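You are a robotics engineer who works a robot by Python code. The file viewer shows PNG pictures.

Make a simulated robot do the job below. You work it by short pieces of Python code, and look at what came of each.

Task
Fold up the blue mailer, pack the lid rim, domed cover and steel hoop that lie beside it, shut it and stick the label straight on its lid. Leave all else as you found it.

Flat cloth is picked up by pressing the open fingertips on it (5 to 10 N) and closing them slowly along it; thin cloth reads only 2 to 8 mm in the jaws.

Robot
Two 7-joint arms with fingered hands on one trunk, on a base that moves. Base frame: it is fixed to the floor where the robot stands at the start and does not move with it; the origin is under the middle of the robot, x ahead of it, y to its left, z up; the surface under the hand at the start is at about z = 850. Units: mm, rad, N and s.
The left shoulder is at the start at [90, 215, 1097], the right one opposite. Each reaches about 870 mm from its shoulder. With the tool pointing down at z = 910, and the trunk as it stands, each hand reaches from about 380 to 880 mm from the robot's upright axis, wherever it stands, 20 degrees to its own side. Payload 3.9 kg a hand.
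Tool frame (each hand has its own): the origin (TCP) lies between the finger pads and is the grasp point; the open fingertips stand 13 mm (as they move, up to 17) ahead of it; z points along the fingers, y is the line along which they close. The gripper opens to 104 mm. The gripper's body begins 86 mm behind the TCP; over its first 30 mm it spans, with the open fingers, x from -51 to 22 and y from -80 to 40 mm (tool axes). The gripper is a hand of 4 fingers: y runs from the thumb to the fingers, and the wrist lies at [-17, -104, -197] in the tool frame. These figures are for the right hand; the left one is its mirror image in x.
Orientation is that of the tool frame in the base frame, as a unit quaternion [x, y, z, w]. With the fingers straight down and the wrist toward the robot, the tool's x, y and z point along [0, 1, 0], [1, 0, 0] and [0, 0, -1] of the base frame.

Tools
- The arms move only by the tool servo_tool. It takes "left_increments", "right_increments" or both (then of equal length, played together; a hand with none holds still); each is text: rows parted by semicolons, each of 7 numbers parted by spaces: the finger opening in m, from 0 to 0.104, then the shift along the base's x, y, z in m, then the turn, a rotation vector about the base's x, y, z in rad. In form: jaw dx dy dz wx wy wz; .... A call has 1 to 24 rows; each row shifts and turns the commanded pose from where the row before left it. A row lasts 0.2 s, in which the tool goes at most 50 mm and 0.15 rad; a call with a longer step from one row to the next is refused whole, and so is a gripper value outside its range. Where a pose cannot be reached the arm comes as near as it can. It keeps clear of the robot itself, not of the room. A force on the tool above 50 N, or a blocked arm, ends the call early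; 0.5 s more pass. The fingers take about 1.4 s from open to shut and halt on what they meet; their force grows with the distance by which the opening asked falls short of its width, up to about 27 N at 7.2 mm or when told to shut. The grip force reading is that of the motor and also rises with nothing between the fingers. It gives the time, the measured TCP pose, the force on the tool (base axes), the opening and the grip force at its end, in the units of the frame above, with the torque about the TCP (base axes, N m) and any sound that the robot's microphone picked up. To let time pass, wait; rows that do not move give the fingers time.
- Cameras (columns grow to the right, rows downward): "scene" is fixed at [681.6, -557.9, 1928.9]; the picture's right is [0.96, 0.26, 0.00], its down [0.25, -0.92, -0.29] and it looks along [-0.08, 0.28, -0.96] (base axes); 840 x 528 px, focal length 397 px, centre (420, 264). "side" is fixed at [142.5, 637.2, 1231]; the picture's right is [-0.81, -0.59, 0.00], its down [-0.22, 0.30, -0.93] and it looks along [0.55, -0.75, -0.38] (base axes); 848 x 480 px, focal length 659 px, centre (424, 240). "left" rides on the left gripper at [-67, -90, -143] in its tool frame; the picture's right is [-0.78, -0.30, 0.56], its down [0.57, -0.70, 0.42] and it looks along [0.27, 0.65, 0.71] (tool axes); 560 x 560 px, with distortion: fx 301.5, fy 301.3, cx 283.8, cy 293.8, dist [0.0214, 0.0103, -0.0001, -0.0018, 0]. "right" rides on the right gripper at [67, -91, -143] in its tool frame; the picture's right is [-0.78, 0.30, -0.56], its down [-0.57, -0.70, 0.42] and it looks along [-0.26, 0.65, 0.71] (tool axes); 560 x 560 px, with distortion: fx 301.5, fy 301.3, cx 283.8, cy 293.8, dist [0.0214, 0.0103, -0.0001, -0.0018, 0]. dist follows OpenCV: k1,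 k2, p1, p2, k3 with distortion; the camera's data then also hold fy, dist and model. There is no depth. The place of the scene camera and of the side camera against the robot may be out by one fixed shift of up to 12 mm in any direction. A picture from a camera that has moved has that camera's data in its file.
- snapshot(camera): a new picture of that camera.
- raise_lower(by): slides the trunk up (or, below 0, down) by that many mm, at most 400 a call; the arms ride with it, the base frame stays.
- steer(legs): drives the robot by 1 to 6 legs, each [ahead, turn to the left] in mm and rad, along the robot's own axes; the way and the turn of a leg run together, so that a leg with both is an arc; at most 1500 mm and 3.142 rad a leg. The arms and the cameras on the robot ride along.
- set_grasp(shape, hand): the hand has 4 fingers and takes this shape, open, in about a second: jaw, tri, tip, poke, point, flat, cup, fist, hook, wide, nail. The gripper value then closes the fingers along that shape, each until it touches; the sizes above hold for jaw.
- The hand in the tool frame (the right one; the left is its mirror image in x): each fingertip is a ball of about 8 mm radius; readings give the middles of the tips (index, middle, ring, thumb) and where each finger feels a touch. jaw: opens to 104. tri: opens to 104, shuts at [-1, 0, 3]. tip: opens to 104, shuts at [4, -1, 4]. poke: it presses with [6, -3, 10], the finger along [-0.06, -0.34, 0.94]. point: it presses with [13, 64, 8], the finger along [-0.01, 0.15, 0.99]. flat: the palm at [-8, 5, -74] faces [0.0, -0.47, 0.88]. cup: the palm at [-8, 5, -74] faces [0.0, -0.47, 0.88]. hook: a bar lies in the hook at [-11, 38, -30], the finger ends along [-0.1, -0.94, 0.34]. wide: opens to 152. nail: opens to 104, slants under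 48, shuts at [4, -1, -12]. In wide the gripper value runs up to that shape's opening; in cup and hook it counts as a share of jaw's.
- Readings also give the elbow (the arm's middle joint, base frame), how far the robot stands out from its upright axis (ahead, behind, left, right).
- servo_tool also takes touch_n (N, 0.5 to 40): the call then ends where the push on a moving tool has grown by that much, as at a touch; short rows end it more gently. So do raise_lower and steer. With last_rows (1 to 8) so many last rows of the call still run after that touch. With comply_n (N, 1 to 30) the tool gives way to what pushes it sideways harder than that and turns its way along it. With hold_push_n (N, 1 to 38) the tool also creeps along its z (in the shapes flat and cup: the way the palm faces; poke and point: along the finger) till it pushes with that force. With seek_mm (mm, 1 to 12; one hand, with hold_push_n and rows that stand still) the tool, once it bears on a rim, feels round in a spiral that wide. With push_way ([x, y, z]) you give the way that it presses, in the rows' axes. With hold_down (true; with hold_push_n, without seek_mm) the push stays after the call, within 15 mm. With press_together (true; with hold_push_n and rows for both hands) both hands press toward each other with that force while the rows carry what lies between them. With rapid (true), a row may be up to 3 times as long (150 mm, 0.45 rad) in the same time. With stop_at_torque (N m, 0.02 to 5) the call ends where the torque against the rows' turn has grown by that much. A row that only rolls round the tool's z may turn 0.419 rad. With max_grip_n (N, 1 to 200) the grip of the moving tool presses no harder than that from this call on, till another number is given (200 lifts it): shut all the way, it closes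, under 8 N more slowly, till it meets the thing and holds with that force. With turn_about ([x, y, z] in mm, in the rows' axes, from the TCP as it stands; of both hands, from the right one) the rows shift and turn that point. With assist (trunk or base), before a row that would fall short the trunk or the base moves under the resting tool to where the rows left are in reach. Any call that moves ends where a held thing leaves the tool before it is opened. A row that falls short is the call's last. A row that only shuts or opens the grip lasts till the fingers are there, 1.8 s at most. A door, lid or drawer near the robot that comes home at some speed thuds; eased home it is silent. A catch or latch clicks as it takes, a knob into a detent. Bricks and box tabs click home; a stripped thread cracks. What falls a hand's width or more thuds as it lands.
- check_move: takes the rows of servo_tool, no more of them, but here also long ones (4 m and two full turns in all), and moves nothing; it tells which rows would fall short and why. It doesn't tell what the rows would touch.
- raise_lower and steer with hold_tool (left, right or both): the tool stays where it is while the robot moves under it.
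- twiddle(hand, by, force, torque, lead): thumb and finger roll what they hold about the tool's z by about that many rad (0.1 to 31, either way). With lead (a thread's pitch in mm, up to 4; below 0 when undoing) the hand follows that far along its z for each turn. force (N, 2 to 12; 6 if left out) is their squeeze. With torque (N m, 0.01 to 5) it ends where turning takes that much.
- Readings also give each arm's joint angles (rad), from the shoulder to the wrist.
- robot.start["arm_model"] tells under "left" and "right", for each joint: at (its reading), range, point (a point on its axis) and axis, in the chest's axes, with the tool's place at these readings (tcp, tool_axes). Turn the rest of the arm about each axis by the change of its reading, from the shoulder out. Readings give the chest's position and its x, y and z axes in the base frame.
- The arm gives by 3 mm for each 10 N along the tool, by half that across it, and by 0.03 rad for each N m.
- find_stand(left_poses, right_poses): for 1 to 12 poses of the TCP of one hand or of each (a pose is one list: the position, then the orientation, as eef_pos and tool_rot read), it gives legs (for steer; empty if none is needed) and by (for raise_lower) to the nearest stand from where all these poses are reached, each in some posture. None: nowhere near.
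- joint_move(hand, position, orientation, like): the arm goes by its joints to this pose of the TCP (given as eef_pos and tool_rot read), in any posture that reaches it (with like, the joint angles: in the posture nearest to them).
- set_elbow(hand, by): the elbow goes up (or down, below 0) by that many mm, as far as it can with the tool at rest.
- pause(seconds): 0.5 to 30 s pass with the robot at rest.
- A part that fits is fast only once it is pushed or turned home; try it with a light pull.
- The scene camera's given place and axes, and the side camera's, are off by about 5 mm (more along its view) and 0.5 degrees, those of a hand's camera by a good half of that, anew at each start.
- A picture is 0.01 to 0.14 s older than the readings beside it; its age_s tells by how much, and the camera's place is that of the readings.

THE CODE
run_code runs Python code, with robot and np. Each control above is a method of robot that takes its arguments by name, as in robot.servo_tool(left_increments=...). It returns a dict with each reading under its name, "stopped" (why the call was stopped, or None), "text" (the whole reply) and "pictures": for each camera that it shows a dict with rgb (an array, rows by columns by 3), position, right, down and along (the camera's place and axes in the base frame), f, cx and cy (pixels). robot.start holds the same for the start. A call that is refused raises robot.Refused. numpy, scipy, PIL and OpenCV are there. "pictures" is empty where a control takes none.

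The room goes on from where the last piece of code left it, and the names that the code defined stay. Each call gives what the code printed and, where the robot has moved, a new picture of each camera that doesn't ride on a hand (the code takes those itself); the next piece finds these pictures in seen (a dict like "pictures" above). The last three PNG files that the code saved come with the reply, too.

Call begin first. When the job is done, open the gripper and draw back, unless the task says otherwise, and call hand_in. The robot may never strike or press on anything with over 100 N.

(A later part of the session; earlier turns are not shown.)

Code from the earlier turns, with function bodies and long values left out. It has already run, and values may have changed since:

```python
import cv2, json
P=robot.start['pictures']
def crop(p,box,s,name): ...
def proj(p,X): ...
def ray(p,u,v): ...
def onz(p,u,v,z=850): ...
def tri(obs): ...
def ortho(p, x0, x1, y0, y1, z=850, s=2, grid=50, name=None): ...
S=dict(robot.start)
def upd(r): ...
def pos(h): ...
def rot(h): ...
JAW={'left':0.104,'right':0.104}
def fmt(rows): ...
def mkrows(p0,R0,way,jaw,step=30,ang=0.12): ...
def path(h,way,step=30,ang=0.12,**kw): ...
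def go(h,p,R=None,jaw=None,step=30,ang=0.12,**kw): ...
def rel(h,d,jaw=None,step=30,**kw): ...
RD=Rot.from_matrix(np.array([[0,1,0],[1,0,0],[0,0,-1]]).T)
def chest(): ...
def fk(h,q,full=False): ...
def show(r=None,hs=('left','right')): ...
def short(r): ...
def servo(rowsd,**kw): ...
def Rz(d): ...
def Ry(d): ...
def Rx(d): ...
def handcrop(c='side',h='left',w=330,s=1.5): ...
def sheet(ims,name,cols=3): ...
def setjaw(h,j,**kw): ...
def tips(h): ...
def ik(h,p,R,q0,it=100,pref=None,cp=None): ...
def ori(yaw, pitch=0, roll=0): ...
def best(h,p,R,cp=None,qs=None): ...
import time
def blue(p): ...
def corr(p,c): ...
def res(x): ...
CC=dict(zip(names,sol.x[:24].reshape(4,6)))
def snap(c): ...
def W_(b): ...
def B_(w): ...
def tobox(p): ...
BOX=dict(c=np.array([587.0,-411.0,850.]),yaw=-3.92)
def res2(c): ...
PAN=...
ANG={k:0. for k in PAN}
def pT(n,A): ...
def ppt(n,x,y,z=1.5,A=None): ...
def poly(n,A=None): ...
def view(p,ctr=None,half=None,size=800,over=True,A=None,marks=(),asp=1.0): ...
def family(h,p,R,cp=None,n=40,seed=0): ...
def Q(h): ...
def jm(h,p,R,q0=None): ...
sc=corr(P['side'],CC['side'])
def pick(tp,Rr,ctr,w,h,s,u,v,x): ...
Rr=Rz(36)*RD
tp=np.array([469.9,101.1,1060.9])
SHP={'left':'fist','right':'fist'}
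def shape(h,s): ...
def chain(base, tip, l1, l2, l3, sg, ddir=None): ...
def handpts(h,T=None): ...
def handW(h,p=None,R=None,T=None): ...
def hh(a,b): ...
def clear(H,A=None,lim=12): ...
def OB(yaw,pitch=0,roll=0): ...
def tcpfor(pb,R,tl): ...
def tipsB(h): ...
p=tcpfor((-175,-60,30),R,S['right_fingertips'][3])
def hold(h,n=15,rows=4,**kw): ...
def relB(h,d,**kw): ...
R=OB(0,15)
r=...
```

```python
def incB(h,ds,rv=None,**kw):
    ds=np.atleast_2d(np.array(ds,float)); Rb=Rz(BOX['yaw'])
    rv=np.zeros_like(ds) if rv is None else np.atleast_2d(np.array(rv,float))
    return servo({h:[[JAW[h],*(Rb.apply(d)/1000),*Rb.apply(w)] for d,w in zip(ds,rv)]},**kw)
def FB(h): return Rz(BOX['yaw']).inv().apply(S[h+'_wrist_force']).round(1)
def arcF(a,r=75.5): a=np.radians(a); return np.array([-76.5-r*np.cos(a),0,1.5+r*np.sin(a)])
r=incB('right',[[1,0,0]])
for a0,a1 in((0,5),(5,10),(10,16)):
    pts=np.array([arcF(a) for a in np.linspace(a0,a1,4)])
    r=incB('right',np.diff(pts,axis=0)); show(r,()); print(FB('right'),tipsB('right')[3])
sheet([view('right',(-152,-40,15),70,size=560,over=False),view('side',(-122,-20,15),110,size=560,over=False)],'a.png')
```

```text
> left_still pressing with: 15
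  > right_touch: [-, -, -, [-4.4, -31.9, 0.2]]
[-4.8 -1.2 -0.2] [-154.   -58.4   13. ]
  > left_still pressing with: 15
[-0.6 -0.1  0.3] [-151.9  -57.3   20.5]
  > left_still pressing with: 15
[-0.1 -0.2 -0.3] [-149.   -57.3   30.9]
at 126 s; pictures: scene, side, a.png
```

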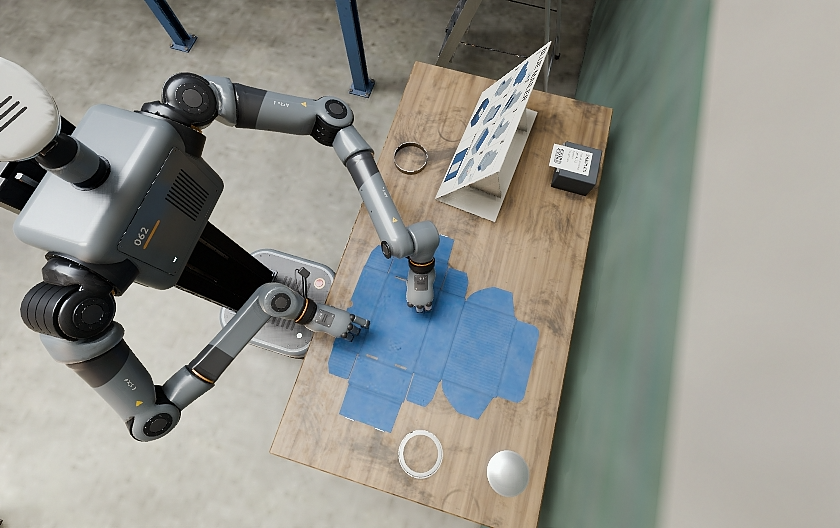

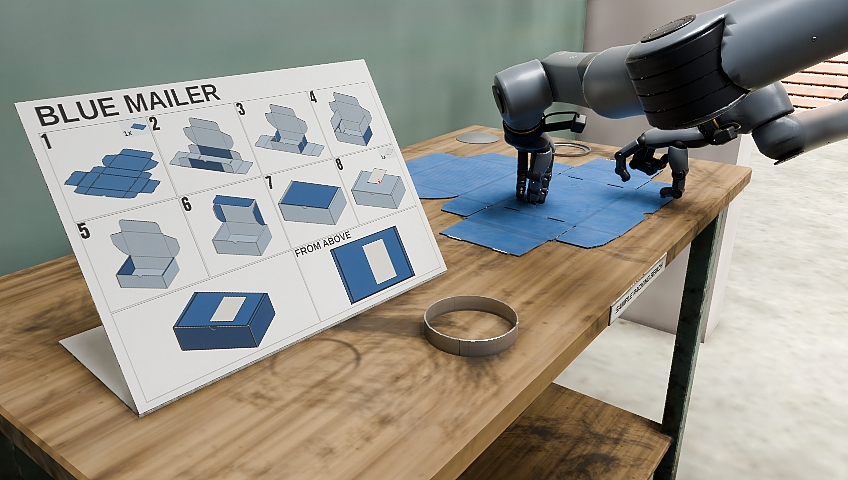

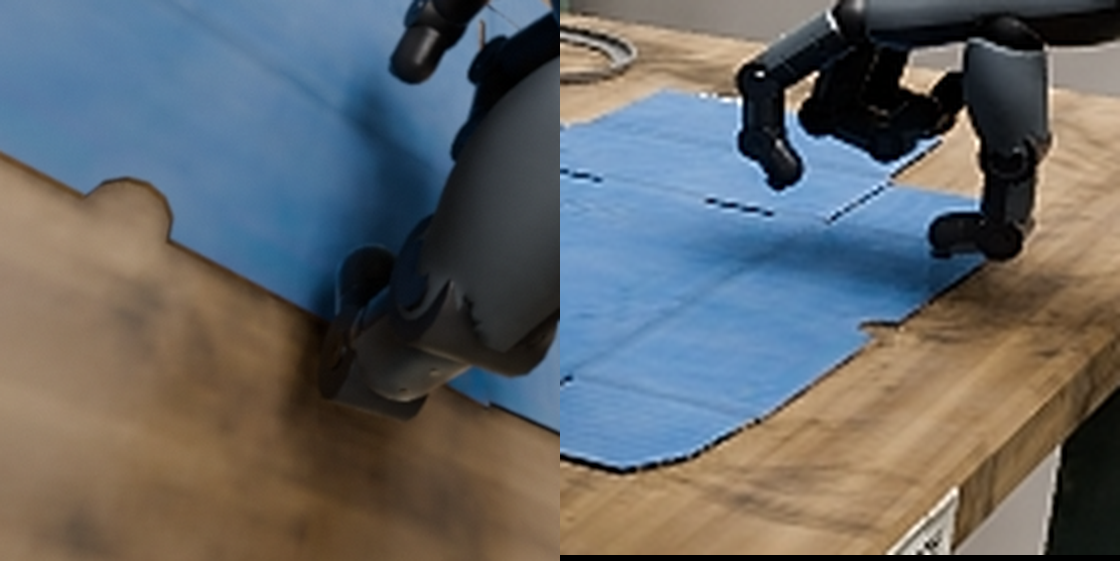

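```python
from scipy.optimize import minimize
def score(p):
    a=cv2.GaussianBlur(p['rgb'].astype(np.float32),(0,0),0.6); sm=a.sum(-1)+40; b=(a[...,2]-a[...,0])/sm; g=(a[...,1]-a[...,2])/sm
    s=np.zeros(b.shape,np.float32)
    s+=np.clip((b-0.055)/0.06,0,1)*(a[...,2]>45)
    s-=np.maximum(np.clip((-b-0.02)/0.06,0,1),np.clip((g-0.005)/0.015,0,1))
    return s
def sil(p,polys,sub=2):
    H,Wd=p['rgb'].shape[:2]; m=np.zeros((H*sub,Wd*sub),np.uint8)
    for q in polys:
        d=q-p['position']; z=d@p['along']
        if z.min()<15: 
            q=q[z>=15]
            if len(q)<3: continue
        uv=np.clip(proj(p,q),-3000,3000); cv2.fillPoly(m,[np.round(((uv+0.5)*sub-0.5)*16).astype(np.int32)],255,cv2.LINE_AA,4)
    return cv2.resize(m,(Wd,H),interpolation=cv2.INTER_AREA).astype(np.float32)/255
def allpolys(A,c,yaw):
    out=[];Rb=Rz(yaw).as_matrix()
    for n in PAN:
        Rm,t=pT(n,A); q=np.array(PAN[n][3],float); q=np.vstack([np.linspace(a,b,3,endpoint=False) for a,b in zip(q,np.roll(q,-1,0))])
        out.append((np.c_[q,np.full(len(q),1.8)]@Rm.T+t)@Rb.T+c)
    return out
def fit(free=(),pose=True,cams=('scene','side','left','right'),pics=None,scan=(),it=3,quiet=False):
    pics=pics or [snap(c) for c in cams]; sc_=[score(p) for p in pics]
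    wt=[1.0 if p.get('dist') is None else 0.15 for p in pics]
    free=list(free)
    def f(x):
        A=dict(ANG); A.update(zip(free,x[3:])); pl=allpolys(A,np.r_[x[:2],850],x[2])
        return -sum(w*(sil(p,pl,1)*s).sum() for p,s,w in zip(pics,sc_,wt))
    x=np.r_[BOX['c'][:2],BOX['yaw'],[ANG[k] for k in free]]; fb=f(x)
    for k in scan:
        i=3+free.index(k)
        for v in range(-10,171,10):
            y=x.copy(); y[i]=v; fy=f(y)
            if fy<fb: x,fb=y,fy
    st=np.r_[[4,4,1.5] if pose else [0,0,0],[6]*len(free)].astype(float)
    for lev in range(it+1):
        for rep in range(12):
            imp=False
            for i in range(len(x)):
                if st[i]==0: continue
                for sg in(1,-1):
                    while True:
                        y=x.copy(); y[i]+=sg*st[i]; fy=f(y)
                        if fy<fb-1e-3: x,fb,imp=y,fy,True
                        else: break
            if not imp: break
        st/=2.2
    BOX['c']=np.r_[x[:2],850]; BOX['yaw']=float(x[2]); ANG.update(zip(free,map(float,x[3:])))
    if not quiet: print('box',BOX['c'][:2].round(1),round(BOX['yaw'],2),{k:round(ANG[k]) for k in free})
    fit.pics=pics; return pics
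r=rel('right',(-10,0,25))
t0=time.time(); pics=fit(['F']); print(time.time()-t0)
sheet([view(pics[0],(100,0,0),300,size=600),view(pics[3],size=600),view(pics[2],size=600)],'a.png')
```

```text
box [ 589.2 -412. ] -2.73 {'F': 3}
8.909415006637573
at 126 s; pictures: scene, side, a.png
```

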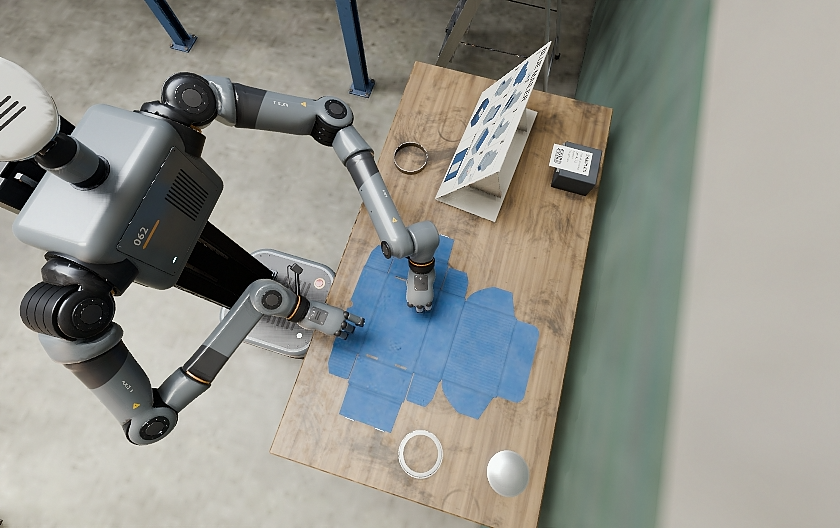

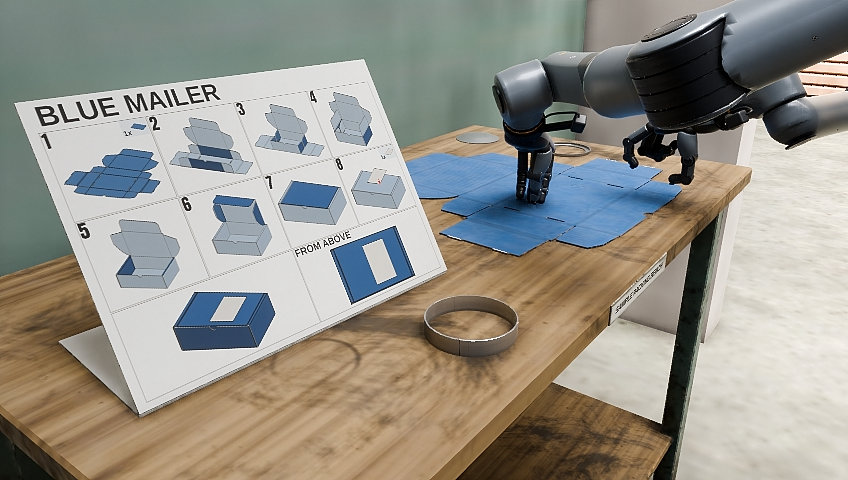

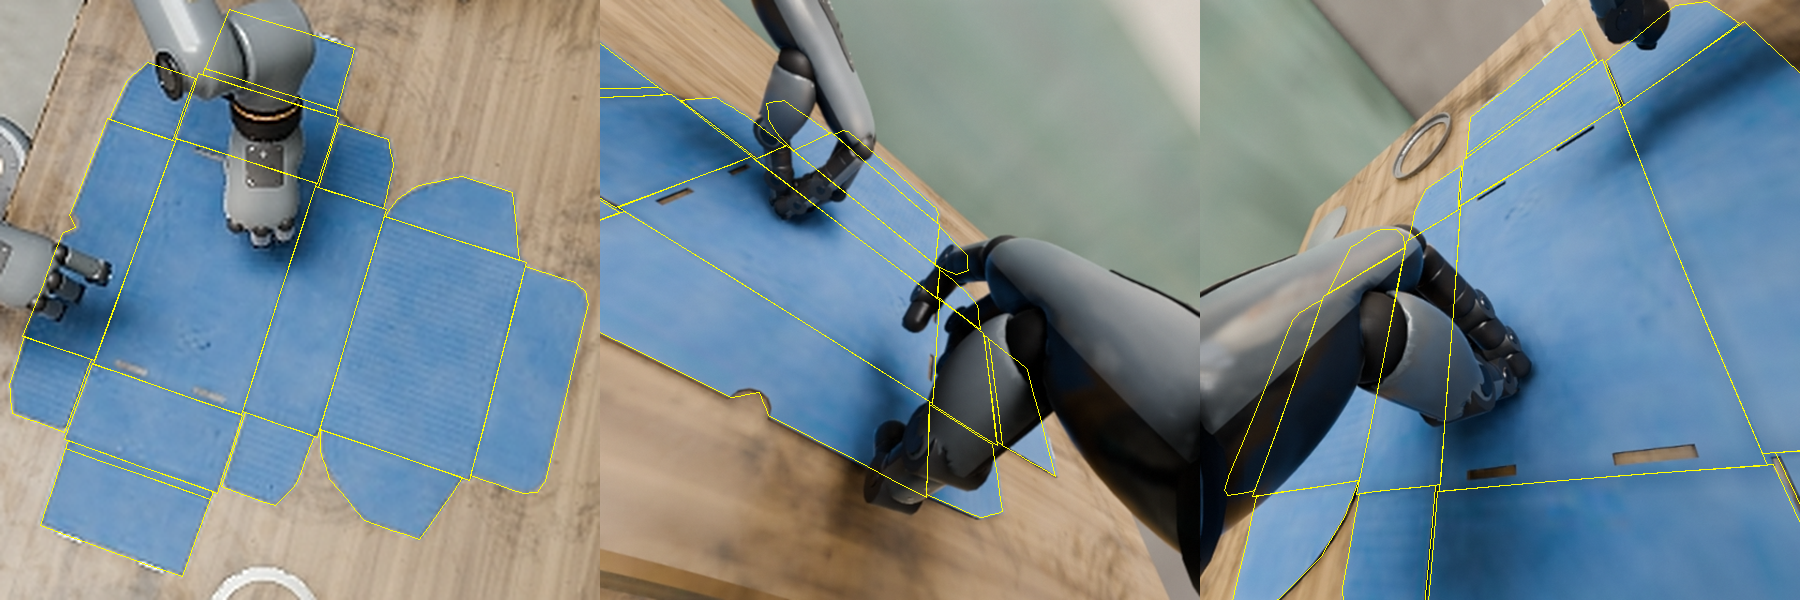

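```python
ANG['F']=0
def press(h,pb,R,n=15,up=25):
    # closed-jaw press with the TCP over pb
    r=go(h,W_((pb[0],pb[1],up+13)),R)
    if short(r): show(r,(h,))
    r=go(h,W_((pb[0],pb[1],20)),R)
    r=rel(h,(0,0,-12),step=2,touch_n=6)
    r=hold(h,n); show(r,(h,)); return r
r=rel('left',(0,0,20))
press('left',(25,-22),OB(-75,0),22)
shape('right','jaw'); setjaw('right',0.07); print(S['right_fingertips'])
R=OB(0,20); p=tcpfor((-168,-28,18),R,S['right_fingertips'][3]); print(hh(handW('left'),handW('right',p,R)),clear(handW('right',p,R)))
r=path('right',[(p+[0,0,20],R),(p,R)]); show(r,('right',))
r=rel('right',(0,0,-14),step=1,touch_n=2); show(r,('right',)); print(tipsB('right')[3],Q('right'))
for i in range(7):
    r=relB('right',(2.5,0,0),step=1.5); print(FB('right'),tipsB('right')[3],S['right_fingertips'][3],r.get('right_touch'))
    if FB('right')[0]<-8: break
```

```text
> left_mean force: [-0.05, 1.69, 14.57]
  > left_still pressing with: 22
  > right_mean force: [-0.24, -0.02, 0.31]
l p [613.2, -436.7, 864.2] F [0.1, 2.3, 21.9] T [-0.05, 0.17, -0.04] w 0.1 gf 26.8
[[10.4, 42.2, 3.9], [-10.7, 42.4, 3.8], [-32.4, 42.5, 0.5], [0.5, -42.9, 2.5]]
(63, 'cam', 'f0') {'table': (10, 't3')}
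  > left_still pressing with: 22
r p [458.2, -435.7, 883.1] F [-0.1, -0.1, 0.0] T [-0.04, 0.06, 0.0] w 70.7 gf 0.0
STOP: stopped in row 9 (right hand): the force on the tool changed by as much as was asked; the commanded pose now lies on the row's line, as far along as the tool got
  > left_still pressing with: 22
  > stopped in row 9 (right hand): the force on the tool changed by as much as was asked; the commanded pose now lies on the row's line, as far along as the tool got
r p [459.7, -434.2, 879.3] F [-0.1, 0.6, -0.4] T [-0.04, -0.02, 0.01] w 70.7 gf 0.1
[-169.1  -28.9   11.1] [ 0.255  0.67  -1.199  2.056 -0.525 -1.316  1.491]
[-0.1  0.8 -0.1] [-166.8  -29.9   10.3] [-0.5, -44.6, 3.2] [None, None, None, [4.3, -50.0, 12.2]]
[-0.3 -0.4  0. ] [-165.6  -29.6   10.3] [-0.5, -44.6, 3.2] None
[-0.9  0.2  0.9] [-162.2  -29.5   10.9] [-0.5, -44.6, 3.2] [None, None, None, [4.7, -49.9, 12.2]]
[-0.6 -0.2  3. ] [-160.6  -30.1   10.8] [-0.5, -44.6, 3.2] [None, None, None, [4.2, -50.3, 11.9]]
[-1.8 -0.2  1.5] [-157.7  -29.7    9.9] [-0.5, -44.6, 3.2] [None, None, None, [3.7, -49.5, 11.6]]
[ 0.4 -0.2  0.2] [-154.5  -30.6   11.5] [-0.5, -44.2, 1.6] [None, None, None, [0.3, -44.6, 11.5]]
[-1.5 -0.1  2. ] [-155.3  -29.9   10.7] [-0.2, -45.0, 2.9] [None, None, None, [0.5, -46.4, 11.1]]
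at 143 s; pictures: scene, side
```

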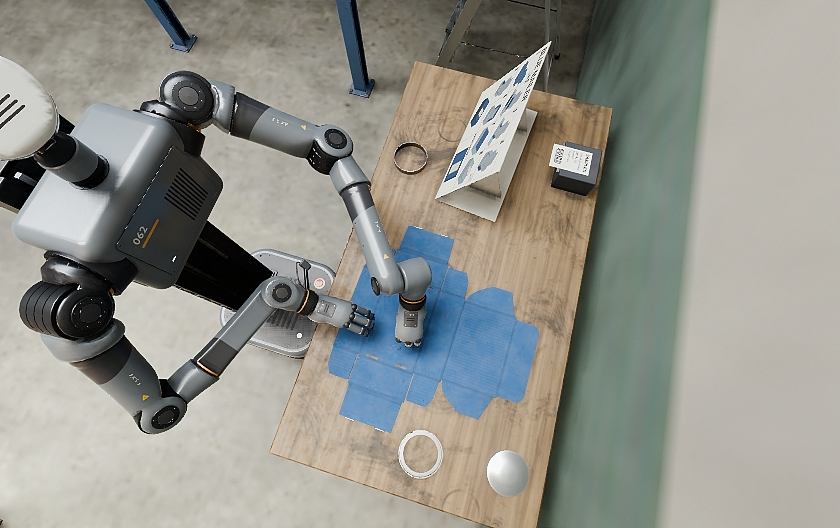

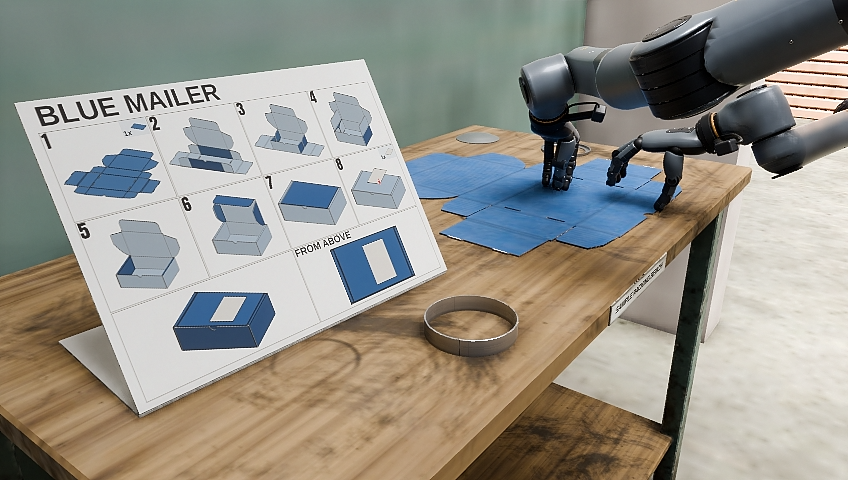

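```python
r=relB('right',(-15,0,15))
setjaw('right',0.104); print(S['right_fingertips'])
R=OB(0,15); p=tcpfor((-168,-28,16),R,S['right_fingertips'][3]); print(hh(handW('left'),handW('right',p,R)),clear(handW('right',p,R)))
r=go('right',p,R); show(r,('right',))
r=rel('right',(0,0,-14),step=1,touch_n=2.5); show(r,('right',)); print(tipsB('right')[3],Q('right'))
for i in range(8):
    r=relB('right',(2.5,0,0),step=1.5); print(FB('right'),tipsB('right')[3],S['right_fingertips'][3],r.get('right_touch'))
    if FB('right')[0]<-7: break
```

```text
[[12.3, 56.4, 3.4], [-12.1, 59.1, 4.2], [-34.9, 60.3, 0.0], [0.0, -59.8, 0.5]]
(51, 'cam', 'palm') {'table': (8, 't3')}
  > left_still pressing with: 22
r p [476.9, -434.0, 882.3] F [0.0, 0.6, 0.4] T [-0.02, -0.01, -0.02] w 95.9 gf 0.1
STOP: stopped in row 10 (right hand): the force on the tool changed by as much as was asked; the commanded pose now lies on the row's line, as far along as the tool got
  > left_still pressing with: 22
  > stopped in row 10 (right hand): the force on the tool changed by as much as was asked; the commanded pose now lies on the row's line, as far along as the tool got
r p [477.4, -435.4, 874.3] F [0.3, -0.2, -0.4] T [-0.02, 0.04, -0.01] w 103.0 gf 0.1
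[-169.2  -27.9    7.1] [ 0.288  0.634 -1.138  2.028 -0.38  -1.314  1.408]
[0.1 1.1 0.6] [-165.5  -28.3    8.5] [-0.6, -59.9, 0.8] None
[-0.5  0.3  0.4] [-163.5  -28.     8.2] [-0.6, -59.9, 0.8] None
[-0.4  1.2  0.6] [-162.3  -27.9    9.1] [-0.6, -59.9, 0.8] None
[-0.2 -0.2  0.2] [-159.5  -29.4    8.5] [-0.6, -59.9, 0.8] [None, None, None, [-0.2, -62.1, 8.3]]
[ 0.1 -0.2  0.5] [-158.6  -27.7    8.8] [0.0, -61.1, 1.2] [None, None, None, [0.2, -60.3, 8.8]]
[-1.2 -0.3  2.2] [-157.8  -28.1    8.9] [0.0, -61.1, 1.2] [None, None, None, [-0.2, -58.0, 8.4]]
[-1.7  0.   1.5] [-153.3  -29.3    9.1] [0.0, -61.1, 1.2] [None, None, None, [0.0, -60.0, 8.1]]
[-1.4 -0.8  1.7] [-150.3  -28.6    9. ] [-0.4, -60.5, 0.7] [None, None, None, [-0.2, -62.2, 7.8]]
at 159 s; pictures: scene, side
```

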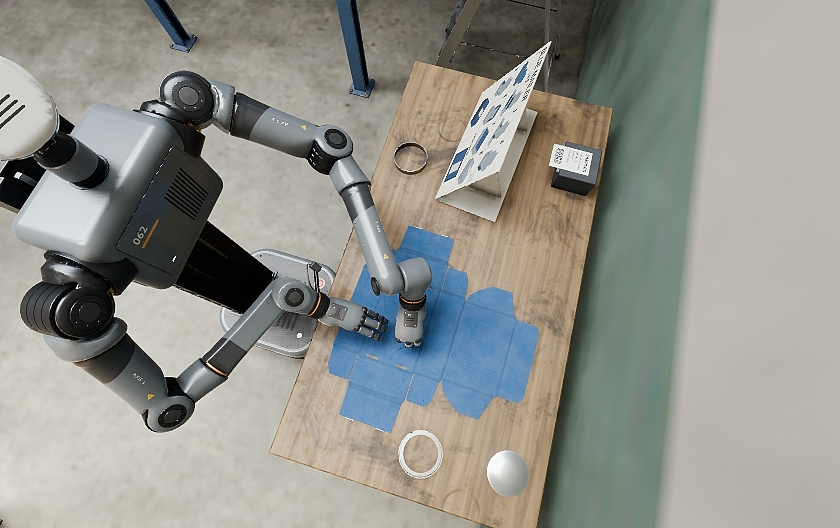

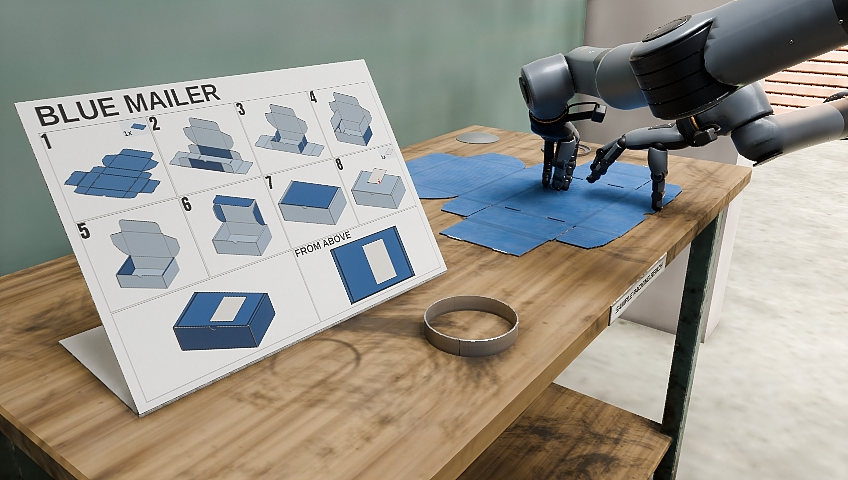

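```python
r=relB('right',(-10,0,25))
shape('right','nail'); setjaw('right',0.053); print(S['right_fingertips'])
R=OB(0,12); p=tcpfor((-168,-28,16),R,S['right_fingertips'][3])
r=go('right',p,R); show(r,('right',))
r=rel('right',(0,0,-14),step=1,touch_n=3); show(r,('right',)); print(tipsB('right')[3],Q('right'))
r=incB('right',[0,0,-1.5])
for i in range(10):
    f=FB('right')
    r=incB('right',[[1.3,0,np.clip((f[2]-4)*0.15,-.5,.5)]]*2); print(FB('right'),tipsB('right')[3],S['right_fingertips'][3],r.get('right_touch'))
    if FB('right')[0]<-8: break
sheet([view('right',(-152,-28,5),50,size=560,over=False),view('side',(-152,-28,5),60,size=560,over=False)],'a.png')
```

```text
[[9.8, 32.7, -8.2], [-10.9, -2.8, -45.1], [-30.0, -6.9, -54.6], [-0.6, -35.2, -10.4]]
  > left_still pressing with: 22
r p [455.7, -431.4, 863.9] F [-0.6, 0.3, -0.1] T [-0.01, 0.03, -0.02] w 53.5 gf 0.1
STOP: stopped in row 8 (right hand): the force on the tool changed by as much as was asked; the commanded pose now lies on the row's line, as far along as the tool got
  > left_still pressing with: 22
  > right_touch: [-, -, -, [4.8, -32.0, 0.0]]
  > stopped in row 8 (right hand): the force on the tool changed by as much as was asked; the commanded pose now lies on the row's line, as far along as the tool got
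r p [456.6, -433.6, 857.0] F [-0.8, 0.4, 0.7] T [0.0, -0.02, 0.0] w 53.2 gf 0.1
[-167.4  -26.9    9.6] [ 0.251  0.628 -1.152  2.03  -0.37  -1.323  1.403]
[-0.1  0.8  3.4] [-166.9  -25.9    9.3] [0.7, -35.8, -10.1] [None, None, None, [5.9, -32.0, -0.4]]
[-1.5  1.   3.5] [-163.7  -28.1    9.3] [-0.5, -36.0, -9.0] [None, None, None, [4.7, -33.1, 0.0]]
[-1.  -0.5  3.9] [-159.3  -26.7    9.2] [0.0, -34.6, -10.0] [None, None, None, [5.1, -31.0, 0.3]]
[-2.3 -1.1  3.7] [-158.   -29.5    9.3] [-0.8, -35.8, -9.5] [None, None, None, [3.8, -32.6, 0.3]]
[-5.2 -1.8  4.8] [-157.4  -27.7    9.3] [1.2, -35.5, -9.7] [None, None, None, [0.8, -32.3, -1.2]]
[-8.7 -1.8  6.2] [-158.1  -27.7    8.8] [-0.5, -36.8, -9.0] [None, None, None, [-0.4, -33.8, 0.2]]
at 171 s; pictures: scene, side, a.png
```

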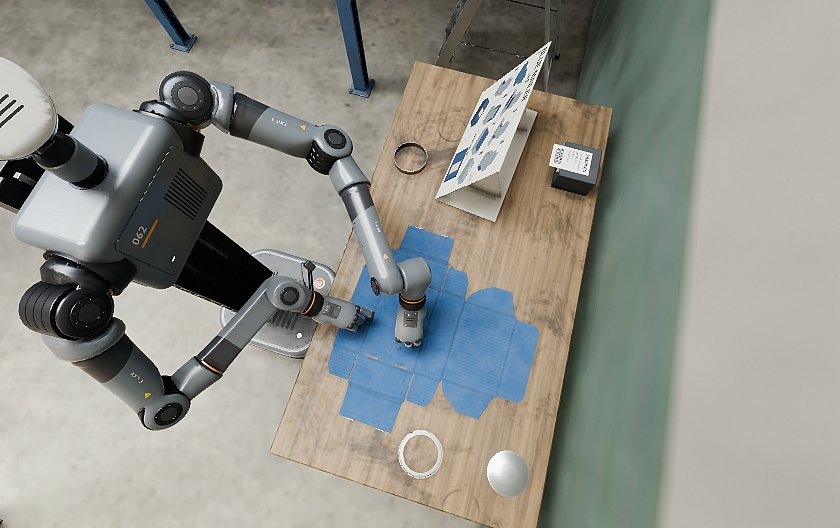

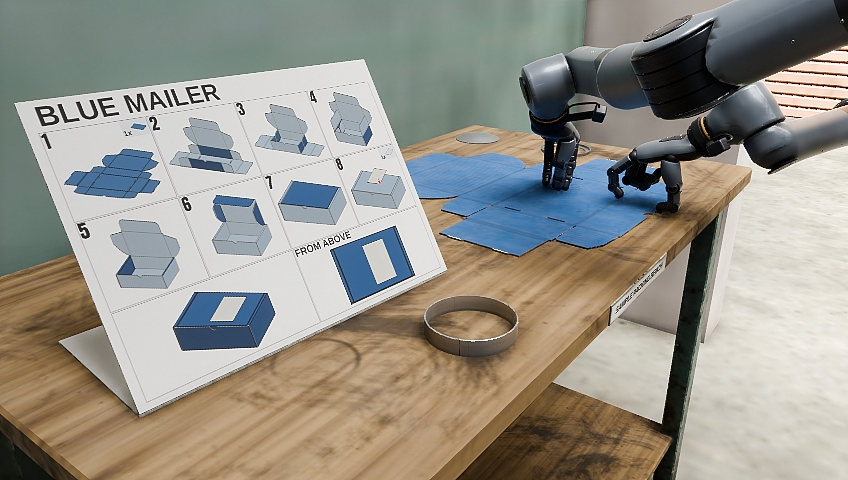

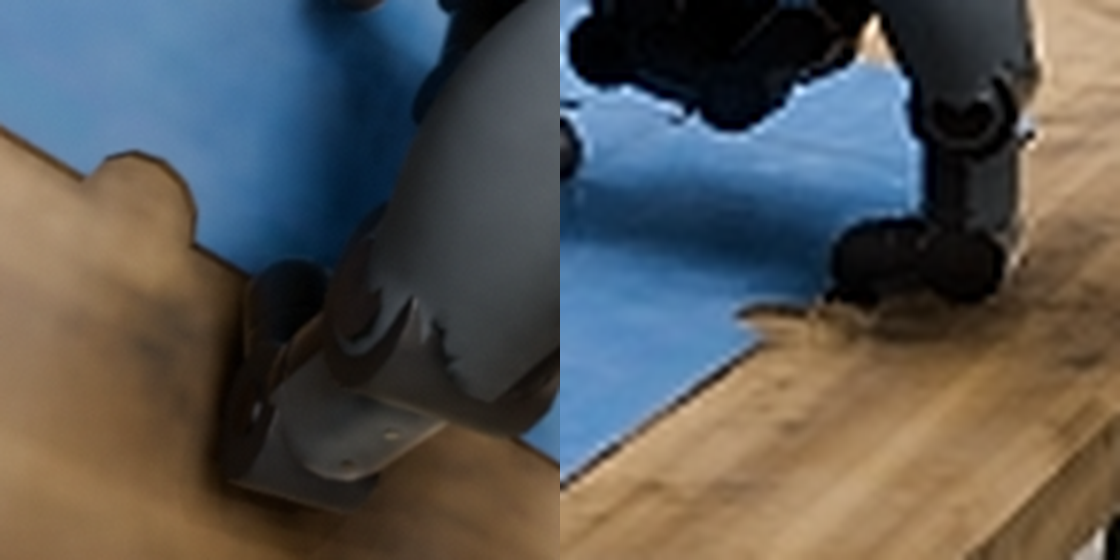

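```python
def naillift(h,ti,hinge,out,off,upto,Fr=8,st=3,maxn=40,verbose=True):
    # hinge: point in box frame; out: outward unit direction; off: contact offset from tip centre (box frame)
    out=np.array(out,float); up=np.array([0,0,1.])
    for i in range(maxn):
        c=B_(tips(h)[ti])+off-hinge; a=np.arctan2(c[2],c@out); rr=np.hypot(c[2],c@out)
        er=np.cos(a)*out+np.sin(a)*up; et=-np.sin(a)*out+np.cos(a)*up; f=FB(h)
        if verbose: print('a %.1f r %.1f Fr %.1f Ft %.1f'%(np.degrees(a),rr,f@er,f@et),S.get(h+'_touch',[0]*4)[ti] if i%3==0 else '')
        if np.degrees(a)>=upto or (i>1 and f@er<1.5): break
        d=et*st+er*(np.clip((f@er-Fr)*0.3,-1.2,1.0)-st*st/2/rr)
        r=incB(h,[d/2]*2)
    return np.degrees(a)
naillift('right',3,np.array([-76.5,0,1.5]),(-1,0,0),np.array([5.5,0,-8]),25)
sheet([view('right',(-152,-28,15),70,size=560,over=False),view('side',(-122,-20,15),110,size=560,over=False)],'a.png')
```

```text
a -0.6 r 76.1 Fr 8.6 Ft 6.3 [-0.4, -33.8, 0.2]
a -0.6 r 76.6 Fr 9.3 Ft 1.2 
a 2.2 r 77.5 Fr 10.3 Ft -0.9 
a 3.5 r 75.8 Fr 10.5 Ft -0.5 [-3.9, -30.4, -0.5]
a 6.6 r 75.5 Fr 8.5 Ft -2.2 
a 8.4 r 75.6 Fr 6.5 Ft -1.8 
a 9.1 r 76.3 Fr 5.8 Ft -0.9 [-5.4, -30.8, 0.1]
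a 13.1 r 75.7 Fr 8.5 Ft -3.3 
a 15.1 r 76.0 Fr 8.9 Ft -3.2 
a 17.8 r 75.2 Fr 9.4 Ft -4.3 [-6.0, -31.3, -0.5]
a 23.3 r 69.4 Fr -0.5 Ft -0.4
at 179 s; pictures: scene, side, a.png
```

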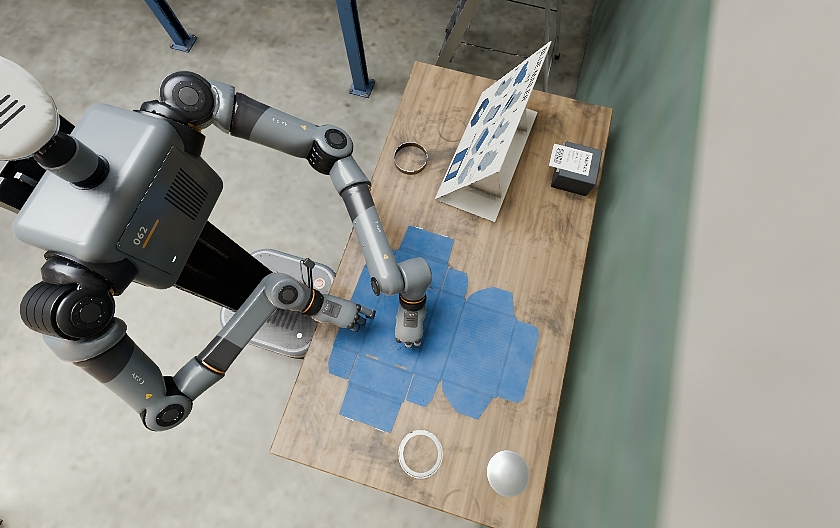

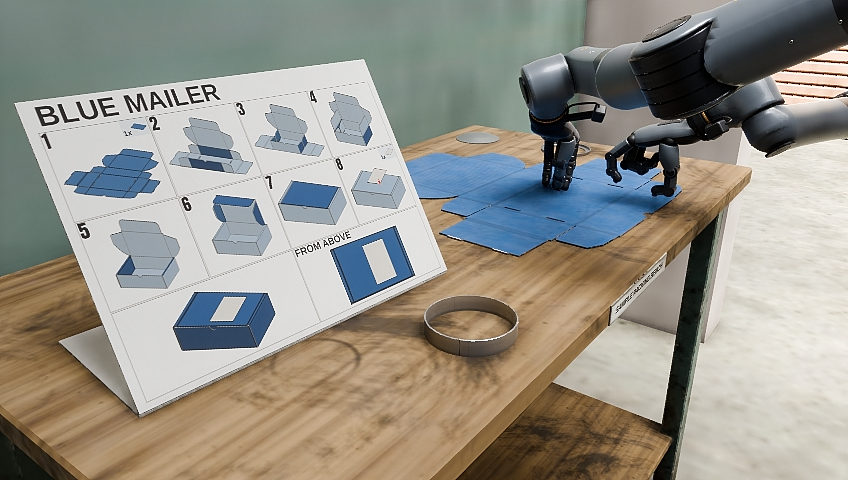

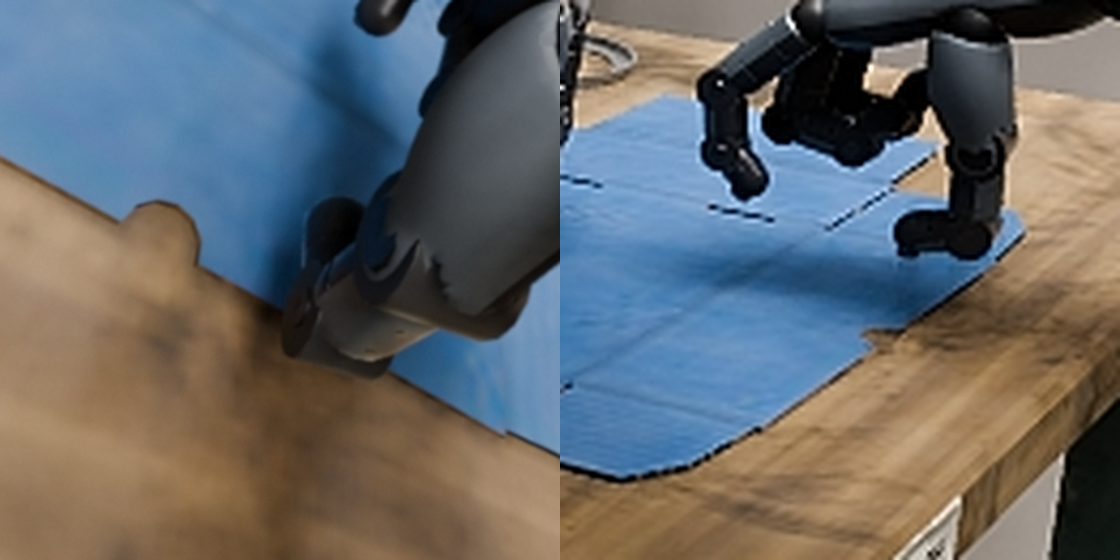

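```python
r=relB('right',(-20,-30,50))
r=rel('left',(0,0,30))
pics=fit(['F'])
ANG['F']=0
r=go('right',W_((-110,-230,70)),OB(60,12)); show(r,('right',))
press('left',(-112,30),OB(-70,0),22); print(Q('left'))
def nail_engage(h,edge,yaw,pitch=12,Fr=7,ti=3):
    R=OB(yaw,pitch); fw=np.array([np.cos(np.radians(yaw)),np.sin(np.radians(yaw)),0])*(1 if ti==3 else -1)
    p=tcpfor(np.array([*edge,16])-fw*15,R,S[h+'_fingertips'][ti]); o='left' if h=='right' else 'right'
    print(hh(handW(o),handW(h,p,R)),clear(handW(h,p,R)))
    r=path(h,[(p+[0,0,25],R),(p,R)])
    if short(r): show(r,(h,)); return False
    r=rel(h,(0,0,-14),step=1,touch_n=3); print(tipsB(h)[ti],Q(h))
    r=incB(h,[0,0,-1.5])
    for i in range(10):
        f=FB(h)
        r=incB(h,[fw*1.2+[0,0,np.clip((f[2]-3.5)*0.15,-.5,.5)]]*2); print(FB(h),tipsB(h)[ti],r.get(h+'_touch',[0]*4)[ti])
        if FB(h)@fw<-Fr: return True
    return False
nail_engage('right',(-110,-190),90)
```

```text
box [ 590.2 -411. ] -2.73 {'F': 3}
r p [466.0, -634.3, 922.5] F [-0.6, 0.3, -0.7] T [0.01, -0.02, 0.03] w 53.3 gf 0.1
  > left_mean force: [-0.87, 0.68, 14.06]
  > left_still pressing with: 22
  > right_mean force: [0.18, 0.0, 0.23]
l p [479.9, -376.7, 862.1] F [-2.0, 2.1, 22.6] T [-0.06, 0.13, 0.03] w 0.1 gf 26.9
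[ 0.667  0.826 -1.112  1.965  0.997 -0.829 -0.082]
(98, 'f0', 'f0') {'eFR': (11, 't3'), 'table': (8, 't3')}
[-107.5 -205.1    9.8] [ 0.257  0.911 -0.45   1.775  1.707 -1.18  -1.196]
[ 0.3 -1.8  4.1] [-109.1 -203.4    8.5] [5.9, -31.5, 0.2]
[-0.7 -1.5  4. ] [-106.4 -202.1    8.7] [6.1, -31.8, -0.5]
[ 0.3 -1.1  5.3] [-107.7 -198.     8.5] [4.6, -31.4, 0.2]
[-0.6 -1.   3.2] [-107.6 -196.5    8.4] [5.5, -33.1, 1.6]
[-0.5 -1.6  3.3] [-108.1 -195.8    8.1] [4.2, -31.7, -0.1]
[-0.7 -5.7  5.2] [-107.8 -195.1    7.9] [2.2, -32.0, 0.6]
[ 0.2 -8.8  3.1] [-107.8 -195.4    7.8] [-1.0, -32.9, 0.0]
at 200 s; pictures: scene, side
```

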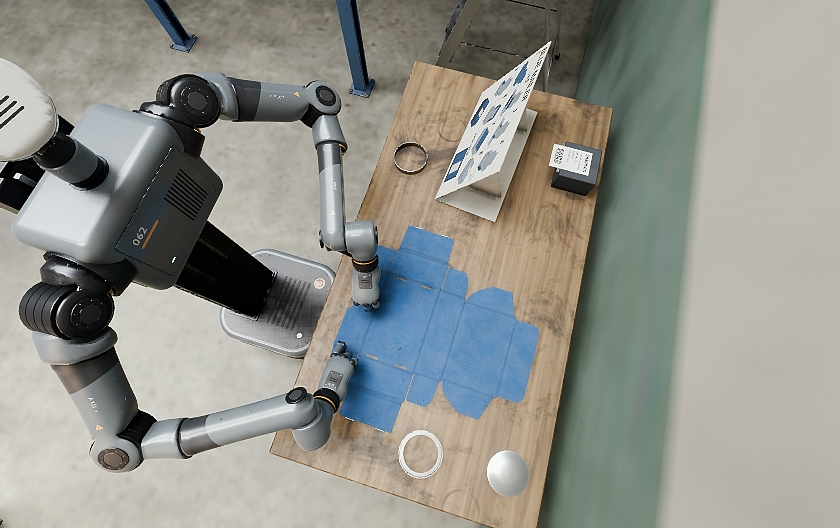

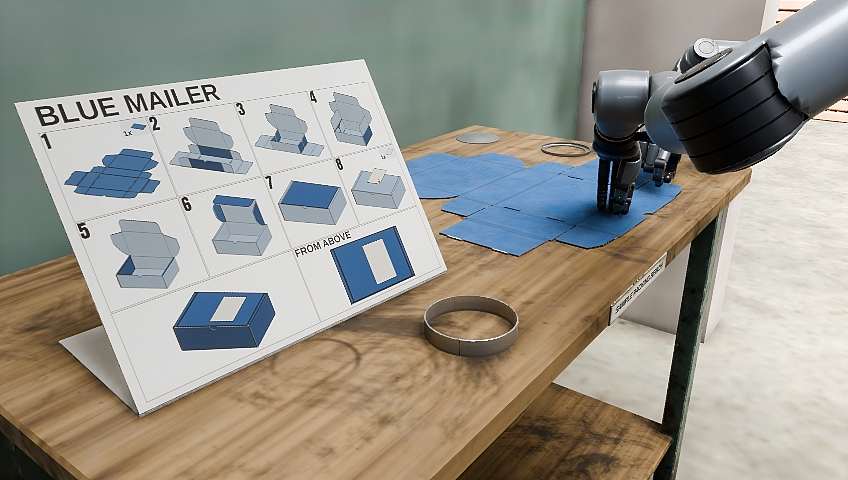

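```python
naillift('right',3,np.array([-108,-118,1.5]),(0,-1,0),np.array([0,5.5,-7.5]),60,Fr=7,st=4)
sheet([view('right',size=560,over=False),view('left',size=560,over=False)],'a.png')
```

```text
a -1.0 r 71.9 Fr 8.7 Ft 3.2 [-1.0, -32.9, 0.0]
a 0.5 r 72.8 Fr 10.1 Ft -0.3 
a 3.6 r 71.3 Fr 10.1 Ft -1.1 
a 8.1 r 72.0 Fr 8.6 Ft -0.6 [-4.7, -30.4, -2.5]
a 11.8 r 71.4 Fr 6.1 Ft -0.6 
a 13.8 r 71.4 Fr 6.4 Ft -1.4 
a 18.5 r 70.6 Fr 7.2 Ft -0.9 [-4.7, -31.3, -1.1]
a 19.9 r 71.6 Fr 7.5 Ft -1.3 
a 25.8 r 72.2 Fr 8.3 Ft -0.8 
a 28.7 r 71.3 Fr 5.9 Ft -1.3 [-5.1, -30.9, -1.5]
a 31.1 r 70.7 Fr 7.7 Ft -1.5 
a 35.0 r 71.9 Fr 7.6 Ft -0.8 
a 38.9 r 71.4 Fr 7.9 Ft -1.2 [-5.1, -30.1, -0.6]
a 42.6 r 71.6 Fr 6.3 Ft 0.0 
a 46.6 r 71.9 Fr 6.8 Ft -1.0 
a 47.3 r 72.4 Fr 7.1 Ft -0.9 [-2.8, -30.8, 0.4]
a 52.6 r 71.7 Fr 5.2 Ft -1.3 
a 55.2 r 72.1 Fr 6.7 Ft 0.7 
a 59.4 r 73.4 Fr 8.2 Ft -1.2 [1.7, -31.8, 0.3]
a 61.4 r 74.2 Fr 7.8 Ft -1.0
at 215 s; pictures: scene, side, a.png
```

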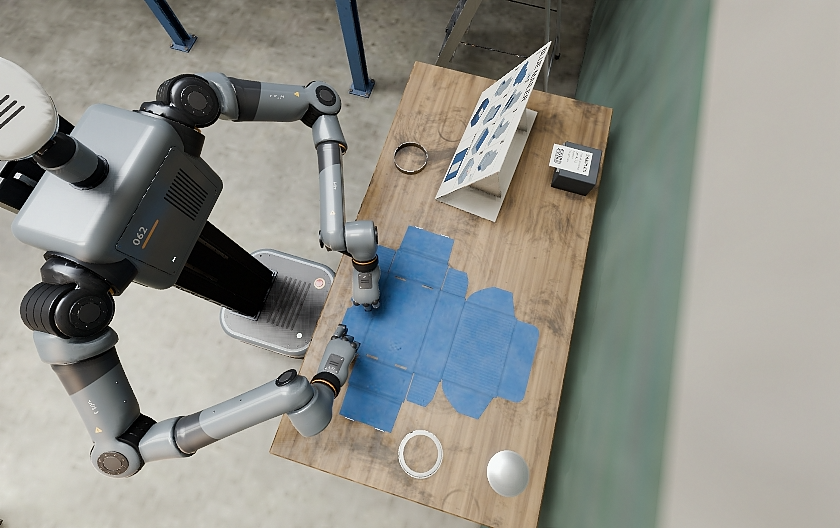

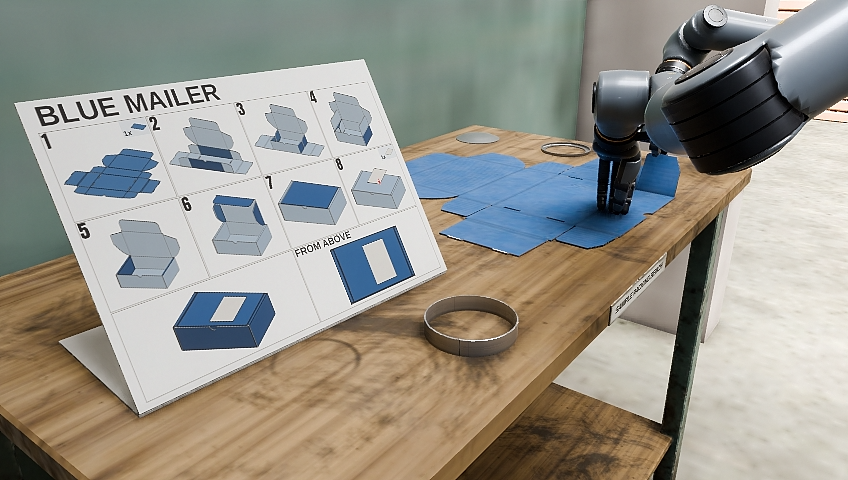

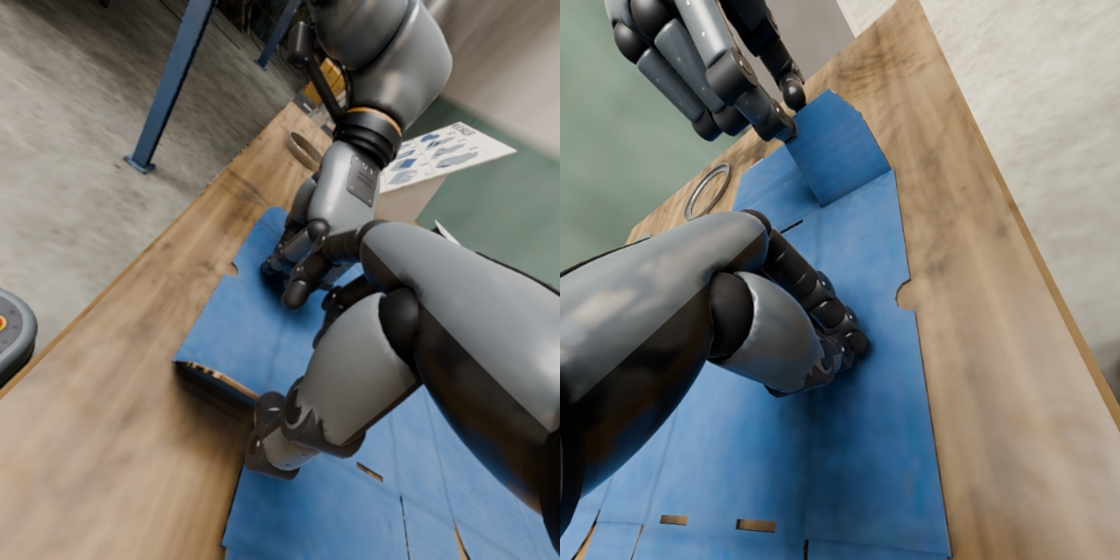

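```python
a=naillift('right',3,np.array([-108,-118,1.5]),(0,-1,0),np.array([0,3,-8.5]),85,Fr=6,st=4)
print(hh(handW('left'),handW('right')))
ANG['eFR']=a; fit(['eFR'],it=2)
r=incB('right',[[0,0,6],[0,-5,10],[0,-20,10],[0,-30,0]])
pics=fit(['eFR'],scan=['eFR'])
upd(robot.pause(seconds=8))
pics=fit(['eFR'],pose=False)
sheet([view(pics[3],size=560),view(pics[2],size=560)],'a.png')
```

```text
a 59.3 r 74.6 Fr 7.9 Ft -0.7 [2.2, -32.1, -0.2]
a 63.9 r 73.2 Fr 6.3 Ft -1.4 
a 68.6 r 73.2 Fr 6.9 Ft -0.2 
a 71.3 r 73.7 Fr 6.8 Ft -1.4 [3.7, -31.7, 0.0]
a 74.1 r 74.1 Fr 3.7 Ft 0.0 
a 77.2 r 74.3 Fr 5.2 Ft -0.0 
a 81.0 r 73.1 Fr 4.6 Ft -0.5 [-1.1, -32.1, 0.7]
a 83.9 r 69.4 Fr 1.2 Ft -1.3 
(25, 'f0', 'f0')
box [ 591.2 -411. ] -2.73 {'eFR': 86}
box [ 590.8 -410.6] -3.04 {'eFR': 61}
box [ 590.8 -410.6] -3.04 {'eFR': 61}
at 230 s; pictures: scene, side, a.png
```

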